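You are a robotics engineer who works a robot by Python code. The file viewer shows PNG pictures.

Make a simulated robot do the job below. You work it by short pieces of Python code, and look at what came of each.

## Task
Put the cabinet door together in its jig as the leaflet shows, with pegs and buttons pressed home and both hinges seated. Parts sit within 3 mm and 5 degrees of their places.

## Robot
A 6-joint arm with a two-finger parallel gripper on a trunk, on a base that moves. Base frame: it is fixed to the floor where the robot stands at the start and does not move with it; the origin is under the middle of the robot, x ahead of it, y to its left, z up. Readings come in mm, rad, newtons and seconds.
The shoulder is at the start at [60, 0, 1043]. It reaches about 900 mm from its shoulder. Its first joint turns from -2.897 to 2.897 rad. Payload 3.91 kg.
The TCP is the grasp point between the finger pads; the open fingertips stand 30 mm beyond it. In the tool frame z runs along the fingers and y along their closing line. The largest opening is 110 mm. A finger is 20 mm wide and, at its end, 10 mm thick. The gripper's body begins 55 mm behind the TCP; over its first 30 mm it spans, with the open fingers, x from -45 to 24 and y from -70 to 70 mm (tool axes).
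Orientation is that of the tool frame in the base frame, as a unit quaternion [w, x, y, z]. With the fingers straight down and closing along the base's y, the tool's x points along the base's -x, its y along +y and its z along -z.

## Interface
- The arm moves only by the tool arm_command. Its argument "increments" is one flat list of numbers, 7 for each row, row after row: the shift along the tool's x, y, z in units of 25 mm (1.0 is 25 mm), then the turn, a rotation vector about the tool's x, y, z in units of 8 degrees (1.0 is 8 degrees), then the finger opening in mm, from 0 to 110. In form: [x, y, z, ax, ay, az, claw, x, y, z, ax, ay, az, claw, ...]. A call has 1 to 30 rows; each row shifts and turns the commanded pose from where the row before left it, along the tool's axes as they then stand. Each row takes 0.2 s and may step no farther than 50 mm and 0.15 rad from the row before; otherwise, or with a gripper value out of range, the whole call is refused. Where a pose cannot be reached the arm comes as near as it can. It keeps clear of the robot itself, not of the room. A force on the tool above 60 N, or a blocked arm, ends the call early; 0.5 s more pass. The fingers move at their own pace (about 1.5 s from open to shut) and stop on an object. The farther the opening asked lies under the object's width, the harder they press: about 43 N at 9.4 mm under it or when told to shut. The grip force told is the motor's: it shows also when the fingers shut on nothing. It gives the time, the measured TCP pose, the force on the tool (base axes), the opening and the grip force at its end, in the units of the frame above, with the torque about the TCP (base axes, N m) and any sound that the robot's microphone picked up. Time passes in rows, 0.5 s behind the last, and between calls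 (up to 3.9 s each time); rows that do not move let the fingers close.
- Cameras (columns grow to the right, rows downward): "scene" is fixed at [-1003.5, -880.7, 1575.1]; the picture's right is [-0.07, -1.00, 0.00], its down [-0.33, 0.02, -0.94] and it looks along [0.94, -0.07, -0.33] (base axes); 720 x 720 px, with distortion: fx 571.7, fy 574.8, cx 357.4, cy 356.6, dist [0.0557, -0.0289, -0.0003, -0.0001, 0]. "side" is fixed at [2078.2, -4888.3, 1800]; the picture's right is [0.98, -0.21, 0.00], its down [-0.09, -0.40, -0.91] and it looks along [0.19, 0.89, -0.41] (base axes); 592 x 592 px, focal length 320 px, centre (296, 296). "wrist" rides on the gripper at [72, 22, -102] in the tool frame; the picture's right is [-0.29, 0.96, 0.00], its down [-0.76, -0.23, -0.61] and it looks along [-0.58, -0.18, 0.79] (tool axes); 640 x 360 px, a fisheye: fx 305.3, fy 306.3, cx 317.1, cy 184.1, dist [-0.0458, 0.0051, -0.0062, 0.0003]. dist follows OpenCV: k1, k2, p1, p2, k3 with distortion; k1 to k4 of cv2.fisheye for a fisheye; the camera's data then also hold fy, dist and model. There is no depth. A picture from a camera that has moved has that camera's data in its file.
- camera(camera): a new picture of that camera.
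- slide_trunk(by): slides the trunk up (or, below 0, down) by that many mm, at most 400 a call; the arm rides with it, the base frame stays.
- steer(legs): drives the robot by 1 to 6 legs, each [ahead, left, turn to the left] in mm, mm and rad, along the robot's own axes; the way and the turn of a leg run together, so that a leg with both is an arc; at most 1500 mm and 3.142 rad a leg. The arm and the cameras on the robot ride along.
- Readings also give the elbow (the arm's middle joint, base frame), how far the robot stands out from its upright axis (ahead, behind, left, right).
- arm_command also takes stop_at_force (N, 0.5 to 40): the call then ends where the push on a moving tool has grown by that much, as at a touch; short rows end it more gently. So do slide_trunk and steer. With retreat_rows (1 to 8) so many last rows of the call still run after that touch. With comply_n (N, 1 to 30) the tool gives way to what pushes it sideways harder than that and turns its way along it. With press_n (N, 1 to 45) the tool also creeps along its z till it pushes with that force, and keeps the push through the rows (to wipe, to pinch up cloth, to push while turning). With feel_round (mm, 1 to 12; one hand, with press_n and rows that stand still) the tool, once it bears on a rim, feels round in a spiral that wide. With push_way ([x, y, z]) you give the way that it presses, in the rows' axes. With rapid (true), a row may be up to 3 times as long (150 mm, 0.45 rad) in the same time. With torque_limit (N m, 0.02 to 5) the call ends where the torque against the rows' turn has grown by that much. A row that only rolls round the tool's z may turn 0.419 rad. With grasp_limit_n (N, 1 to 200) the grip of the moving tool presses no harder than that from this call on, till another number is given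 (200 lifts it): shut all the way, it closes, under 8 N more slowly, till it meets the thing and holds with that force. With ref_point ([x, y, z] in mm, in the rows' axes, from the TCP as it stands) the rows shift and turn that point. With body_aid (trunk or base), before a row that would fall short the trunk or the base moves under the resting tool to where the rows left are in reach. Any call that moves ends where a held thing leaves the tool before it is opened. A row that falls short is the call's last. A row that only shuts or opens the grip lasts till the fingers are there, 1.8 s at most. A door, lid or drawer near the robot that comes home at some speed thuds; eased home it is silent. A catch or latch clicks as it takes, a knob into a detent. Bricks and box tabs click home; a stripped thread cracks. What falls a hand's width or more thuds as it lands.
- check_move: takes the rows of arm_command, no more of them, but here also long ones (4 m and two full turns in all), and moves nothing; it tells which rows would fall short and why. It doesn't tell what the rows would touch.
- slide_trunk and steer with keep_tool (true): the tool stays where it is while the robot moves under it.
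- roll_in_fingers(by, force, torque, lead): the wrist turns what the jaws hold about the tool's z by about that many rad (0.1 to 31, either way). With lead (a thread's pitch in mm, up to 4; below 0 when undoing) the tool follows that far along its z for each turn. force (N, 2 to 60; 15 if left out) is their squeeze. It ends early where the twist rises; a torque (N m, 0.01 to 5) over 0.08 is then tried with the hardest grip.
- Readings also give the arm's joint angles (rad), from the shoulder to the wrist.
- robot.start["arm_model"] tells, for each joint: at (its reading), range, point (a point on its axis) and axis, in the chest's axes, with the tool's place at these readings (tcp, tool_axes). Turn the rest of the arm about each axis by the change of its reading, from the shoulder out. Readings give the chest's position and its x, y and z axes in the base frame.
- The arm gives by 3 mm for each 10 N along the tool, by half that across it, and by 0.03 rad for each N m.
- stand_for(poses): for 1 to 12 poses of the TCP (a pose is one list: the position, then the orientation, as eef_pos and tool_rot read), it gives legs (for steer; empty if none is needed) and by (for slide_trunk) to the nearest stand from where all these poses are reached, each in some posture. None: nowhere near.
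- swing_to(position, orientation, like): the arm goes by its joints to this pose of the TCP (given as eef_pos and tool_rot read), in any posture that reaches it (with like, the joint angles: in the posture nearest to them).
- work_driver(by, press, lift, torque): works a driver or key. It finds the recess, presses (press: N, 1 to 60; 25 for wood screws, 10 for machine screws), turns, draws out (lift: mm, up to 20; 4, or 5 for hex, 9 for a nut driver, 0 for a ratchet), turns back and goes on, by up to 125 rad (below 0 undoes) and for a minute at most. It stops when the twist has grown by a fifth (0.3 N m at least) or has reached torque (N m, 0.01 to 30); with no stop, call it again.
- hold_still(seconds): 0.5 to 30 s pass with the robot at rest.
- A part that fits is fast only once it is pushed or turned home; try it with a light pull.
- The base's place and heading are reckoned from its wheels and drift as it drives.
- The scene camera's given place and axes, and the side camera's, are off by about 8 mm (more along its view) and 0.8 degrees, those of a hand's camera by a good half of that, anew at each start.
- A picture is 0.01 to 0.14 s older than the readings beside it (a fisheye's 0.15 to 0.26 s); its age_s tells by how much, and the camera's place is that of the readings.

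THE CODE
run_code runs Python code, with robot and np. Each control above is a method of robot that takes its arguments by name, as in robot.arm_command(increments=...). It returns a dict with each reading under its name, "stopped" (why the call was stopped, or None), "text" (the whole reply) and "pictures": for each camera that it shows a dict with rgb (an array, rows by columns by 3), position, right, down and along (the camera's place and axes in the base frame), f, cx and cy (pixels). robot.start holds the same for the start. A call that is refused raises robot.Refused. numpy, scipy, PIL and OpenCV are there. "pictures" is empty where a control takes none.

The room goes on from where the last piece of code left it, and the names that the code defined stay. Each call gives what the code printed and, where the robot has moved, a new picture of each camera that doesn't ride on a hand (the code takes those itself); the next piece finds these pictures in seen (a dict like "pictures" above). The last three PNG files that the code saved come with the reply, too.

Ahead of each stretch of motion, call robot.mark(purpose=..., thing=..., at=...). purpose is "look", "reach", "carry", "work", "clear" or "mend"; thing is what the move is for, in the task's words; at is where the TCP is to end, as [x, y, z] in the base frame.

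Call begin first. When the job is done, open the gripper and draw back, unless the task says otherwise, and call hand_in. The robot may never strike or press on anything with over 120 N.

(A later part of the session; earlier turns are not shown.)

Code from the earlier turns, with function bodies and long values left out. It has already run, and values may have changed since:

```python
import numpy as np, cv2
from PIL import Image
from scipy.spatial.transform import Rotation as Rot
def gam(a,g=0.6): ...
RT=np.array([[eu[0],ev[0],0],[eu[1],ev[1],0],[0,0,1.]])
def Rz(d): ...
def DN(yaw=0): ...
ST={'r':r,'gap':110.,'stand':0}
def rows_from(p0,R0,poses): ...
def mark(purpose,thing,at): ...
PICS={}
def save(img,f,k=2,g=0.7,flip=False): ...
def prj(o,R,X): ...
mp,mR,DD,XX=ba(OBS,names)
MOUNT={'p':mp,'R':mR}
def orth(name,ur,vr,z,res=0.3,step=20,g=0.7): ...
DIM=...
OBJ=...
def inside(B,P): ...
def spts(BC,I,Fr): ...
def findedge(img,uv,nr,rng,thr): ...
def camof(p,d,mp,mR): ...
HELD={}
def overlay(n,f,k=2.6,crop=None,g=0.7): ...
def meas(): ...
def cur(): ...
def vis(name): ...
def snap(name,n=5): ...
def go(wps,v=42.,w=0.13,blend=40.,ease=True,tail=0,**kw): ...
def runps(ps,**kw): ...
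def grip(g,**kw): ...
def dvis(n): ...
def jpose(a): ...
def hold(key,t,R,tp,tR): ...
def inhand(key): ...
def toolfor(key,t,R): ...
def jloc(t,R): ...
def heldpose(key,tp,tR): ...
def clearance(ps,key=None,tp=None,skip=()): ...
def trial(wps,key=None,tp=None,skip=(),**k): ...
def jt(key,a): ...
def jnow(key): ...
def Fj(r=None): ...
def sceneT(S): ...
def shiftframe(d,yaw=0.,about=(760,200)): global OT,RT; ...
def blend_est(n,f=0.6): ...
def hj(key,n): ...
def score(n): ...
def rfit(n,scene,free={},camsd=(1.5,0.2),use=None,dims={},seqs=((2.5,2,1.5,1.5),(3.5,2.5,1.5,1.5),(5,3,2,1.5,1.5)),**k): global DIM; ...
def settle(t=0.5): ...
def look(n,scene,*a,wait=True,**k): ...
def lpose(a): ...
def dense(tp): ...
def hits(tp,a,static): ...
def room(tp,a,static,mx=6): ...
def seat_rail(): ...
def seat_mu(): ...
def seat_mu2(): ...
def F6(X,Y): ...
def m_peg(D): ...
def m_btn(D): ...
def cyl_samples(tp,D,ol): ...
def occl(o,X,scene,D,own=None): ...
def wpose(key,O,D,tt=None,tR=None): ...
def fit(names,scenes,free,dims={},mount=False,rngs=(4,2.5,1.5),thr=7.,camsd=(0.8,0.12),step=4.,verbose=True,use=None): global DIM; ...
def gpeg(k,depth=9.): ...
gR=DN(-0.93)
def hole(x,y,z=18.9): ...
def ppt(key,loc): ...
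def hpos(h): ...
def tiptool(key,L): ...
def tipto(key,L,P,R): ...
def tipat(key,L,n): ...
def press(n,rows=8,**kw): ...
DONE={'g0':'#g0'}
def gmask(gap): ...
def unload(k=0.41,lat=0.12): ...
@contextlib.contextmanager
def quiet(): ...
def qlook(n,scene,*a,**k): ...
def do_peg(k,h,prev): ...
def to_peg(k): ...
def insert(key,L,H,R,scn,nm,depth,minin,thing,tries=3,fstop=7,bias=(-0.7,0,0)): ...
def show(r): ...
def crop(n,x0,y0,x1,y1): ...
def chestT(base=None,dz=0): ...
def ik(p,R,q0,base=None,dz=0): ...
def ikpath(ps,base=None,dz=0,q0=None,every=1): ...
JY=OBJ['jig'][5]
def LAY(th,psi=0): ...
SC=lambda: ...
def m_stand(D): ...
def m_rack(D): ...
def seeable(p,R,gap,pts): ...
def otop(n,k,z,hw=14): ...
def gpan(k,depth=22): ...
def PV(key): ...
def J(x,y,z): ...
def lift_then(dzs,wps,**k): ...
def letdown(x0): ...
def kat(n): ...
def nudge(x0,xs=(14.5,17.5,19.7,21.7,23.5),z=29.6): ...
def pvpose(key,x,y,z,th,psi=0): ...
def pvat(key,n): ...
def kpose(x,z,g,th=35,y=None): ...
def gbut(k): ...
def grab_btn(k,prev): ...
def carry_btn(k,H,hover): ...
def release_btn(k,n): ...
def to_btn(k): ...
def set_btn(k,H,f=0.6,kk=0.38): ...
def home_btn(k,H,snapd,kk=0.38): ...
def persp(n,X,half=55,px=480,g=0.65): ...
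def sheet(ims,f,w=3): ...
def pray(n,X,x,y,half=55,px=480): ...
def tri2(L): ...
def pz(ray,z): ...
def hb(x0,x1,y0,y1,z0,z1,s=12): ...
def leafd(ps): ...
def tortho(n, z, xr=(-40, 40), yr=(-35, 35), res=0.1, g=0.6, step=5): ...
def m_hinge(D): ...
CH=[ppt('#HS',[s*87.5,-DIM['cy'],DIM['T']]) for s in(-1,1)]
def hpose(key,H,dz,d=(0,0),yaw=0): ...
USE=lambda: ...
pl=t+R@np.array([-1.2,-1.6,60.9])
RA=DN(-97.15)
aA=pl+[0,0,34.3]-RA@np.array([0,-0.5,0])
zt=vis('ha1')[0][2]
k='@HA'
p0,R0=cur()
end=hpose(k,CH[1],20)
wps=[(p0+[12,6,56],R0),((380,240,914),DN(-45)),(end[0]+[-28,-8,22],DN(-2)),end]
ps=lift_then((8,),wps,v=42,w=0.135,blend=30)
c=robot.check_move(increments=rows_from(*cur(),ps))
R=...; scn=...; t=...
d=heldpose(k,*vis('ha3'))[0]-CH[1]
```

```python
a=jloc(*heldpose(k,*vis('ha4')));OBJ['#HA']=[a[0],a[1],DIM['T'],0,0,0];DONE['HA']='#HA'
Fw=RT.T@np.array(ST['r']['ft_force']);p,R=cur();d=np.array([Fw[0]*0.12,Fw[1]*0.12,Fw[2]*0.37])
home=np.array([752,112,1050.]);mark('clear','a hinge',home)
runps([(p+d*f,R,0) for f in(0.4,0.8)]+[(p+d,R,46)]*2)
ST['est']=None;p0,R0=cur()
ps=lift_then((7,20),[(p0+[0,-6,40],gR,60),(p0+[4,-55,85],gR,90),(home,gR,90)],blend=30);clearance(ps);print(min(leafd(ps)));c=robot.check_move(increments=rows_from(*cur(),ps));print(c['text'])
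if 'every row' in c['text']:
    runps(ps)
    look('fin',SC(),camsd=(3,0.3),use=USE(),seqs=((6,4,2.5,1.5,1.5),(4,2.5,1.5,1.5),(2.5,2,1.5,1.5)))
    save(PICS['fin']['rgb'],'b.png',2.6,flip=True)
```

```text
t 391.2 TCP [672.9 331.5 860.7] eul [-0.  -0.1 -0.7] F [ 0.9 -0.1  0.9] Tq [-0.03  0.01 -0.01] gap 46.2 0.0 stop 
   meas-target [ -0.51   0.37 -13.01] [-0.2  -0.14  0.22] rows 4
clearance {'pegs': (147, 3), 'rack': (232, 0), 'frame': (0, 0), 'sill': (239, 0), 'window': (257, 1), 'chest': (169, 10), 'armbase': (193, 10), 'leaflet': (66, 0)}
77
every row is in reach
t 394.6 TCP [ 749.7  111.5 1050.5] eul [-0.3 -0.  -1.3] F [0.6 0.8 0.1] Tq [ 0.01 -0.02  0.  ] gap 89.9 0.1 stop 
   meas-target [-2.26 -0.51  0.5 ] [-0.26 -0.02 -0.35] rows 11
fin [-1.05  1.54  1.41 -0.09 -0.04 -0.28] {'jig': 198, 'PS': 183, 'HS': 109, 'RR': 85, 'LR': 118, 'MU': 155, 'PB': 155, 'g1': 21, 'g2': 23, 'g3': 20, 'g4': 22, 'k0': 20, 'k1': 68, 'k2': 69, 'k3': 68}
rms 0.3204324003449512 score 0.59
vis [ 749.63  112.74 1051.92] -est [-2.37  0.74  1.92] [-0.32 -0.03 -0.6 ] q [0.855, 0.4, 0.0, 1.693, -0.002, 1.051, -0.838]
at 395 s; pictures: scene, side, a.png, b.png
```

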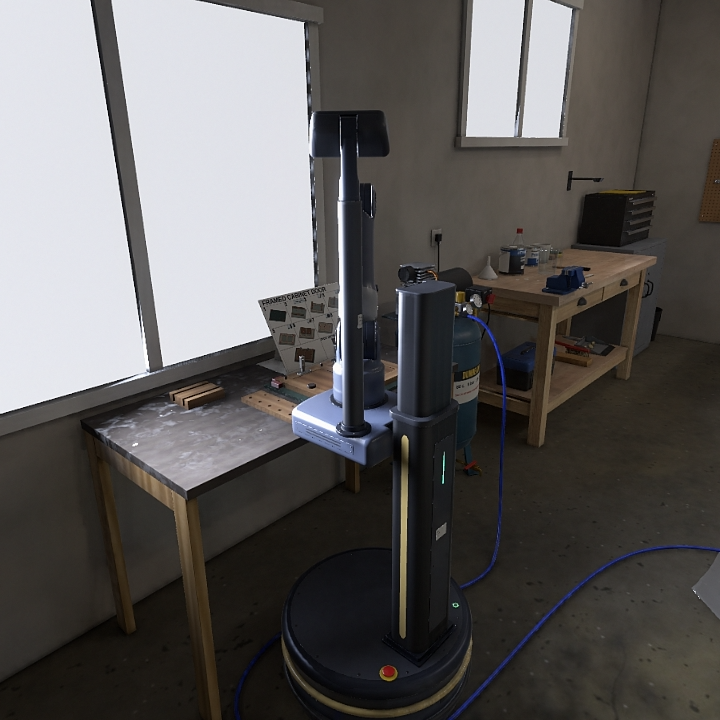

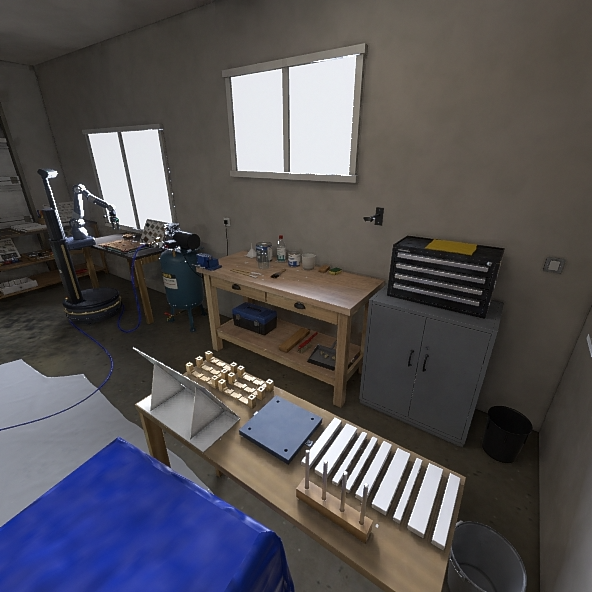

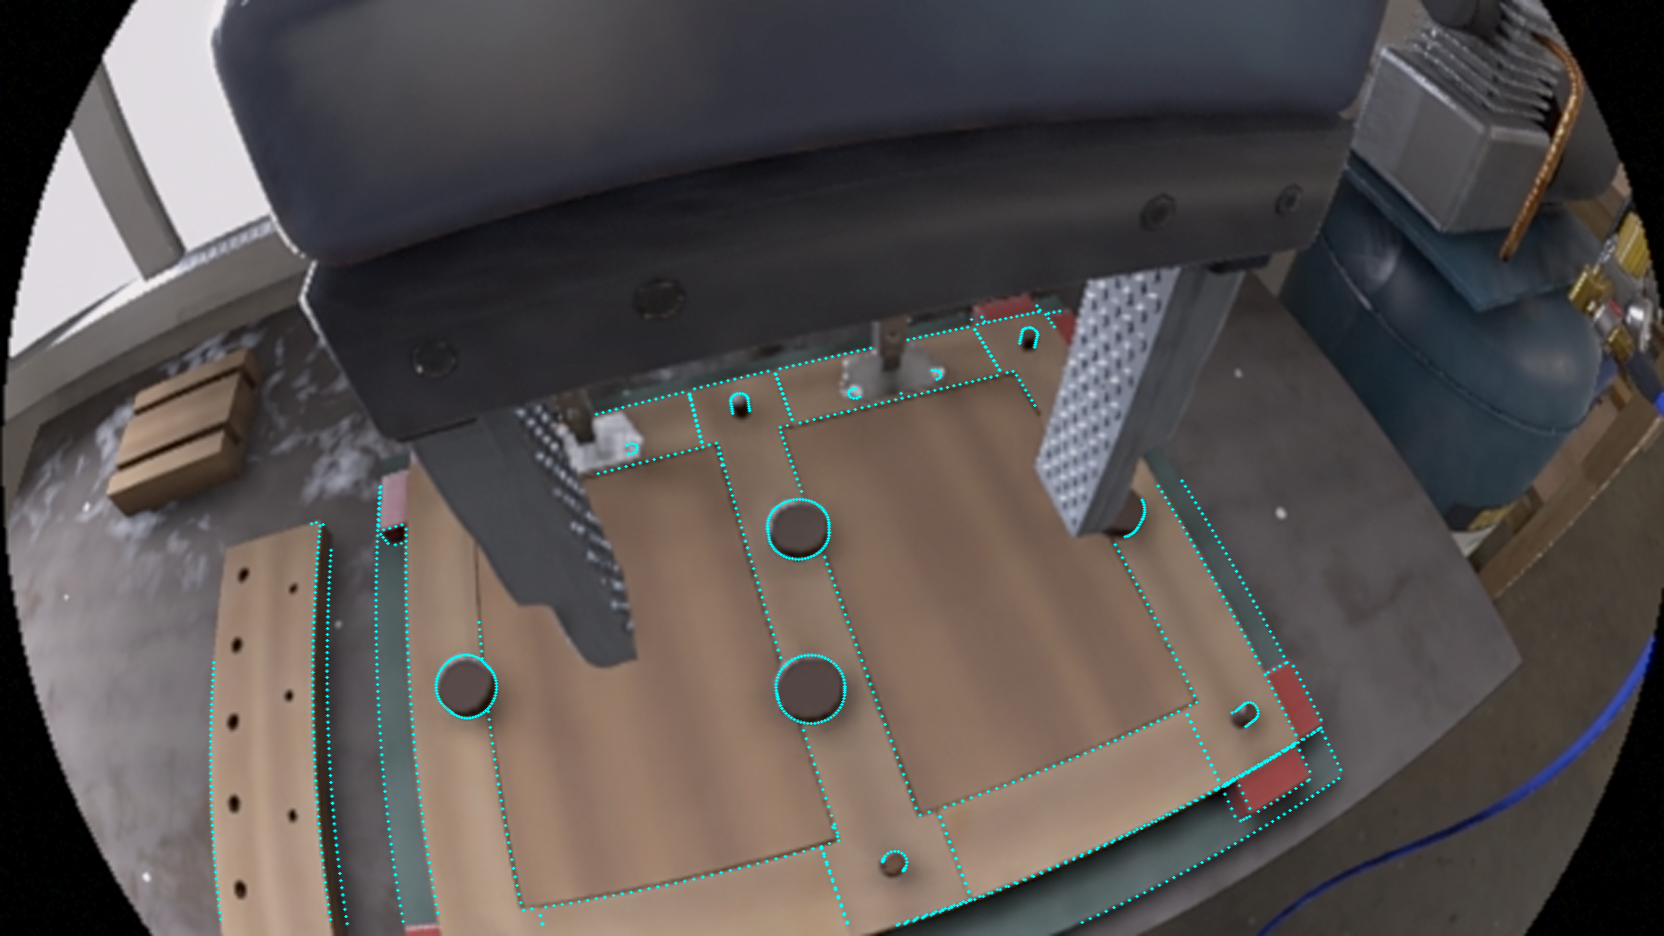

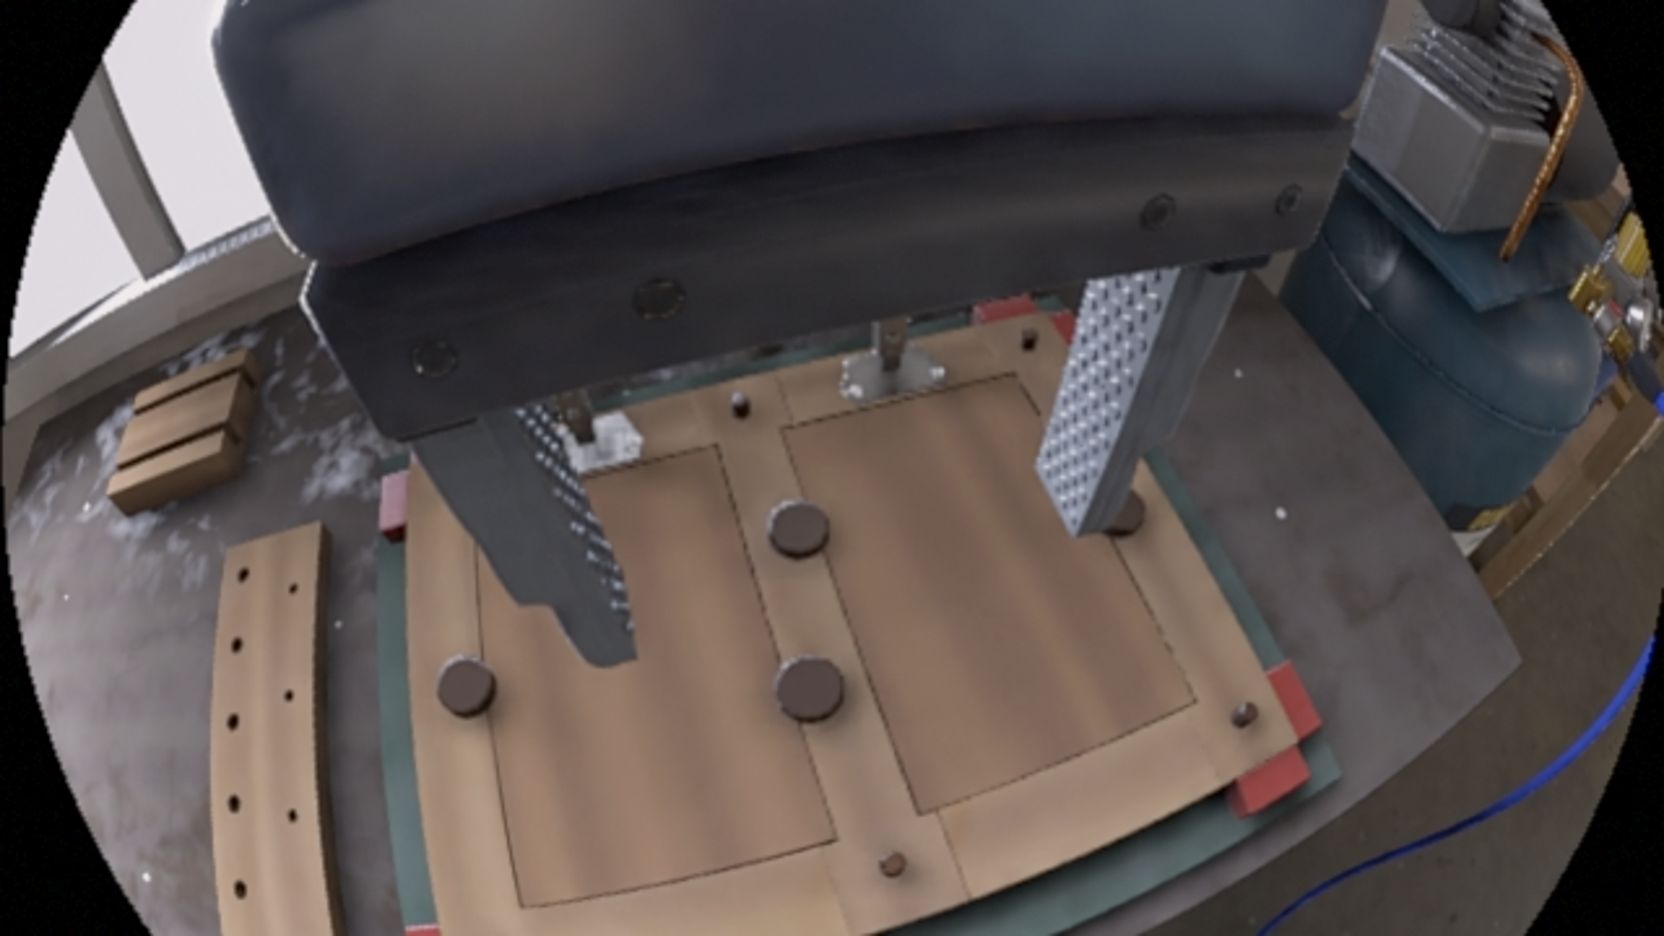

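```python
im=np.array(orth('fin',(530,990),(20,380),829.1,res=0.35,step=50,g=0.7)).copy()
Image.fromarray(im).save('a.png')
poly=np.array([(-26.5,-17.5),(26.5,-17.5),(30.5,-6),(21.8,17.3),(-21.8,17.3),(-30.5,-6),(-26.5,-17.5)])
ims=[]
for n,H in(('fin',CH[1]),('fin',CH[0]),('ha4',CH[0])):
    u0,v0=int(H[0])-45,int(H[1])-45;a=np.ascontiguousarray(np.array(orth(n,(u0,u0+90),(v0,v0+90),831.1,res=0.18,step=45,g=0.7)))
    P=(np.c_[poly,np.zeros(7)]@Rz(JY).T+H)[:,:2]
    cv2.polylines(a,[np.c_[(P[:,0]-u0)/0.18,(v0+90-P[:,1])/0.18].astype(np.int32)],True,(255,0,0),1);ims.append(a)
Image.fromarray(np.concatenate(ims,1)).save('b.png')
# the leaflet's finished views, rectified from the best stored pictures
e1=np.array([np.cos(np.radians(-1.2)),np.sin(np.radians(-1.2)),0]);e2=np.array([0.01,0.5,0.866]);out=[]
for n in('leaf1','q9','hb2'):
    o,R,_,_=camof(PICS[n],DD[n],MOUNT['p'],MOUNT['R']);A,B=np.meshgrid(np.arange(0,430,0.3),np.arange(125,0,-0.3))
    uv=prj(o,R,(np.array([660,396,800.])+A[...,None]*e1+B[...,None]*e2).reshape(-1,3)).reshape(*A.shape,2).astype(np.float32);out.append(cv2.remap(gam(PICS[n]['rgb'],0.6),uv[...,0],uv[...,1],cv2.INTER_CUBIC))
Image.fromarray(np.concatenate(out,0)).save('c.png')
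for kk_ in('k0','k1','k2','k3'): print(kk_,np.round(OBJ['#'+kk_][:3],1))
```

```text
k0 [165.8   0.8  27.6]
k1 [ 8.9 40.4 27.8]
k2 [ -9.  -40.1  27.7]
k3 [-165.6    0.6   28.4]
at 395 s; pictures: a.png, b.png, c.png
```

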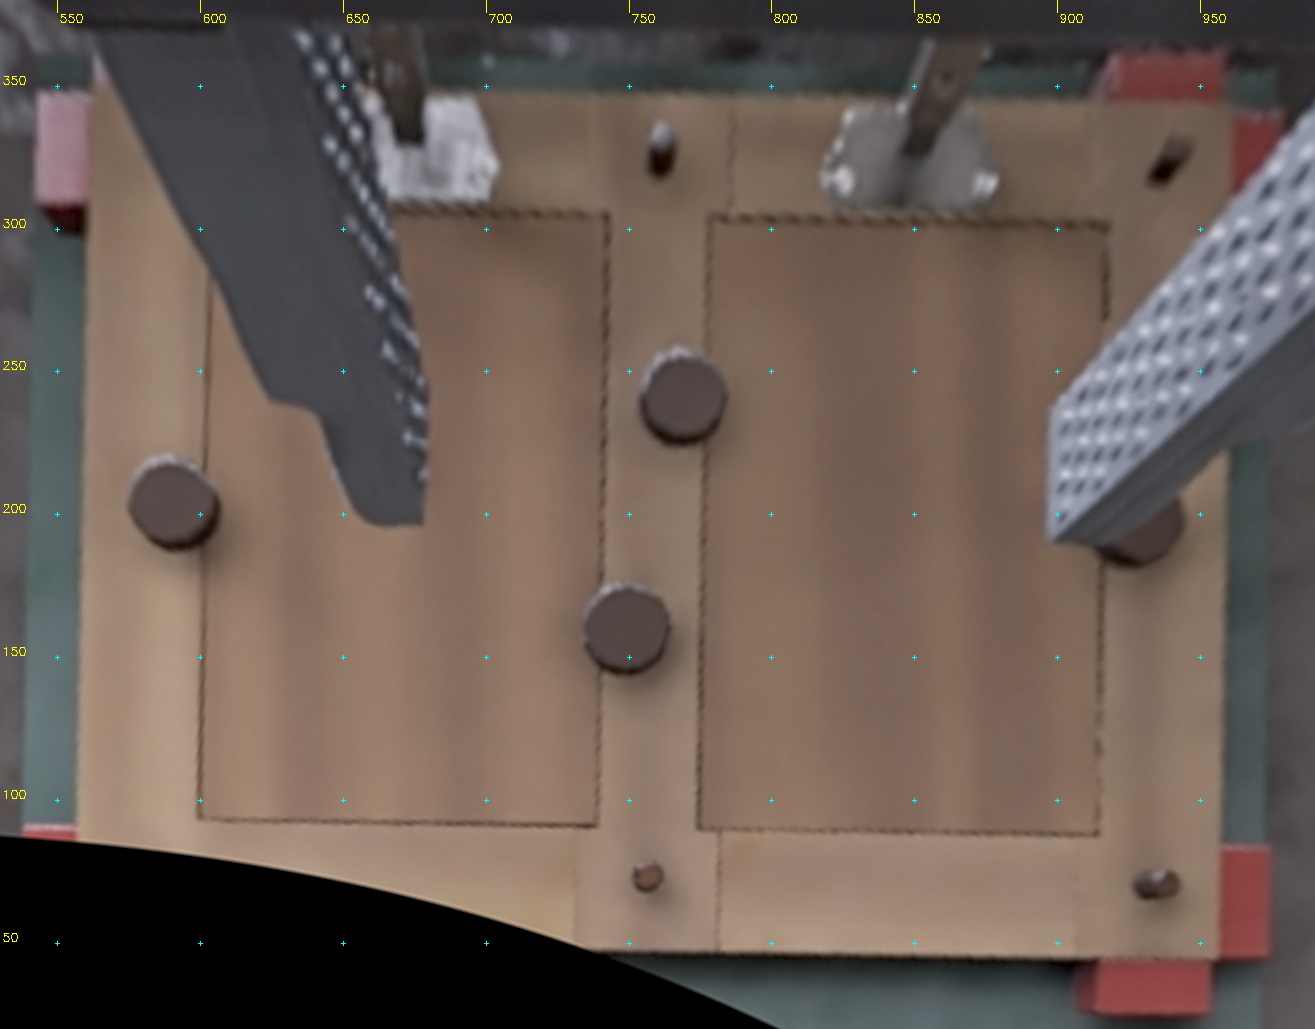

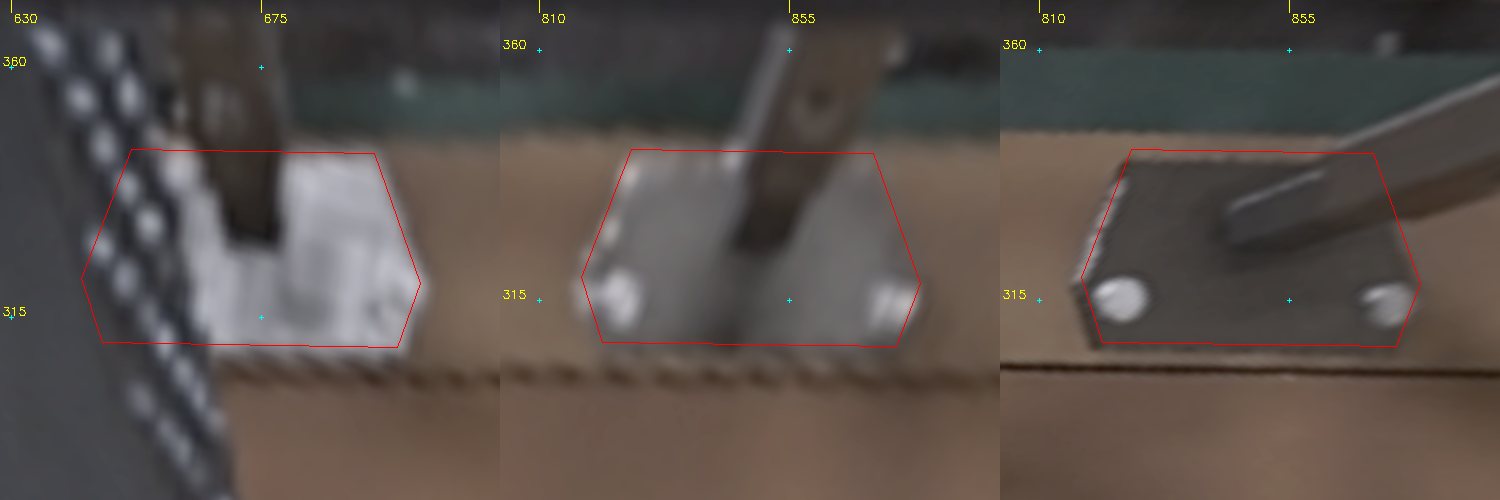

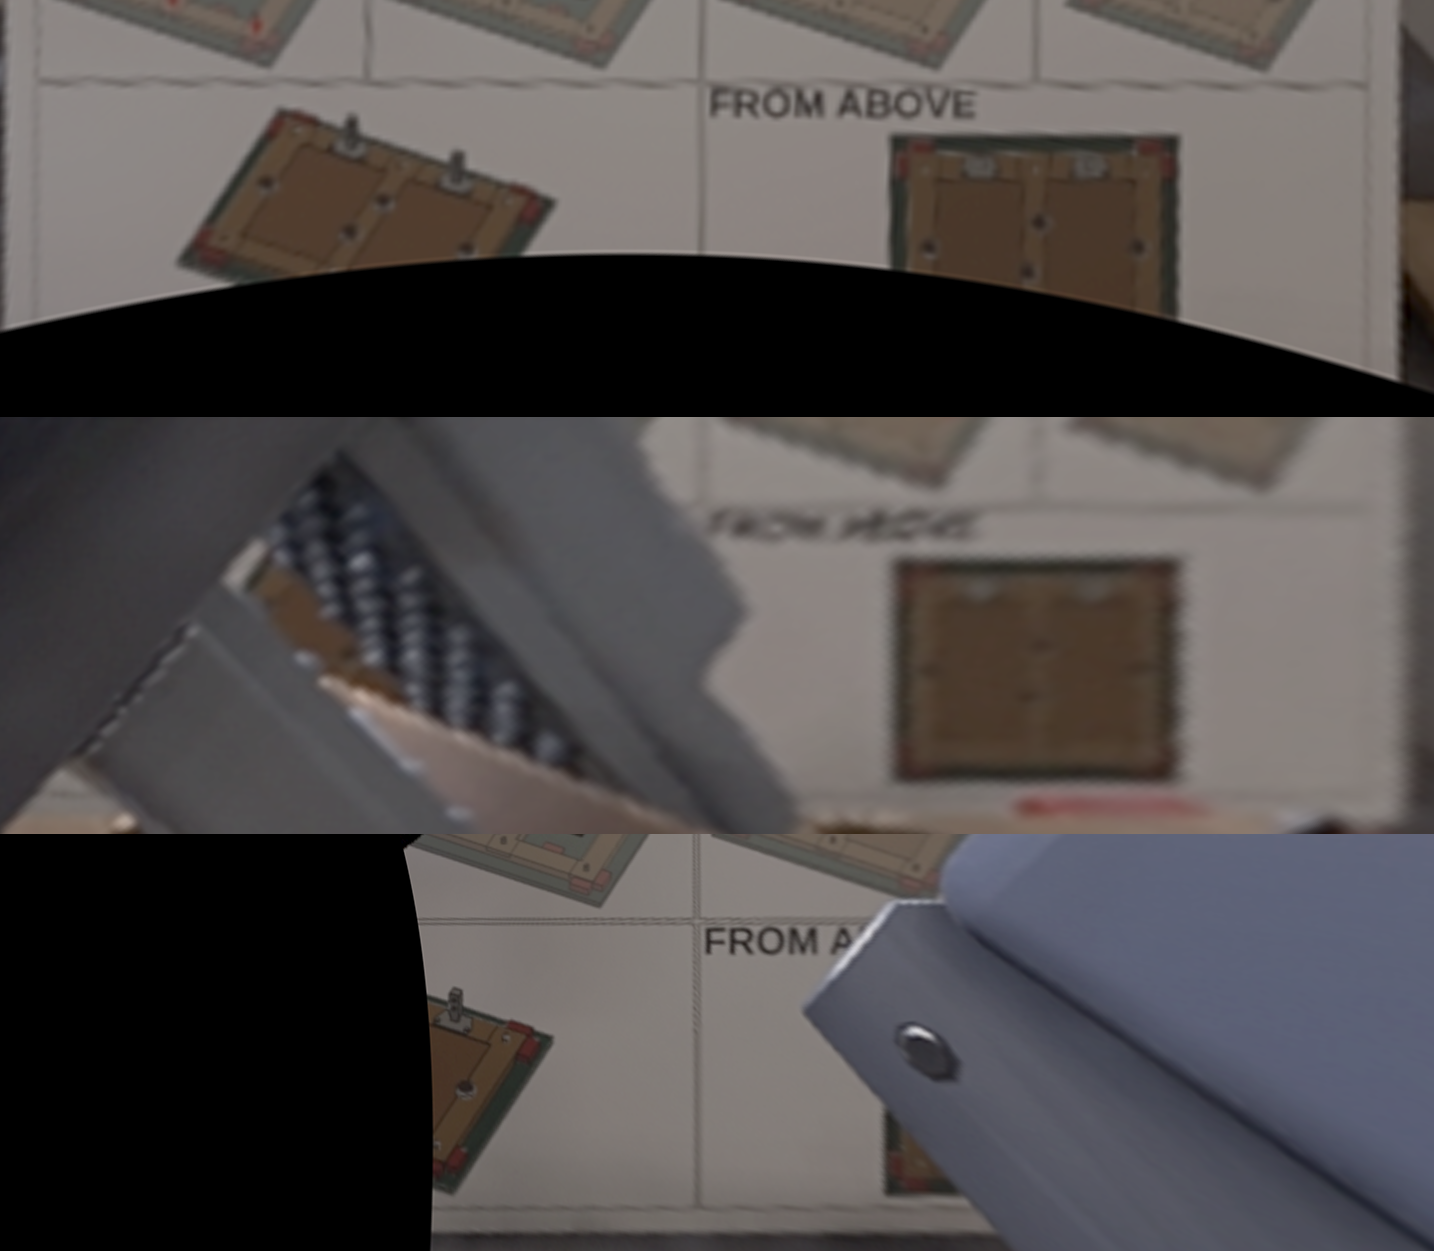

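Request:
hand_in()

```text
Handed in.
```

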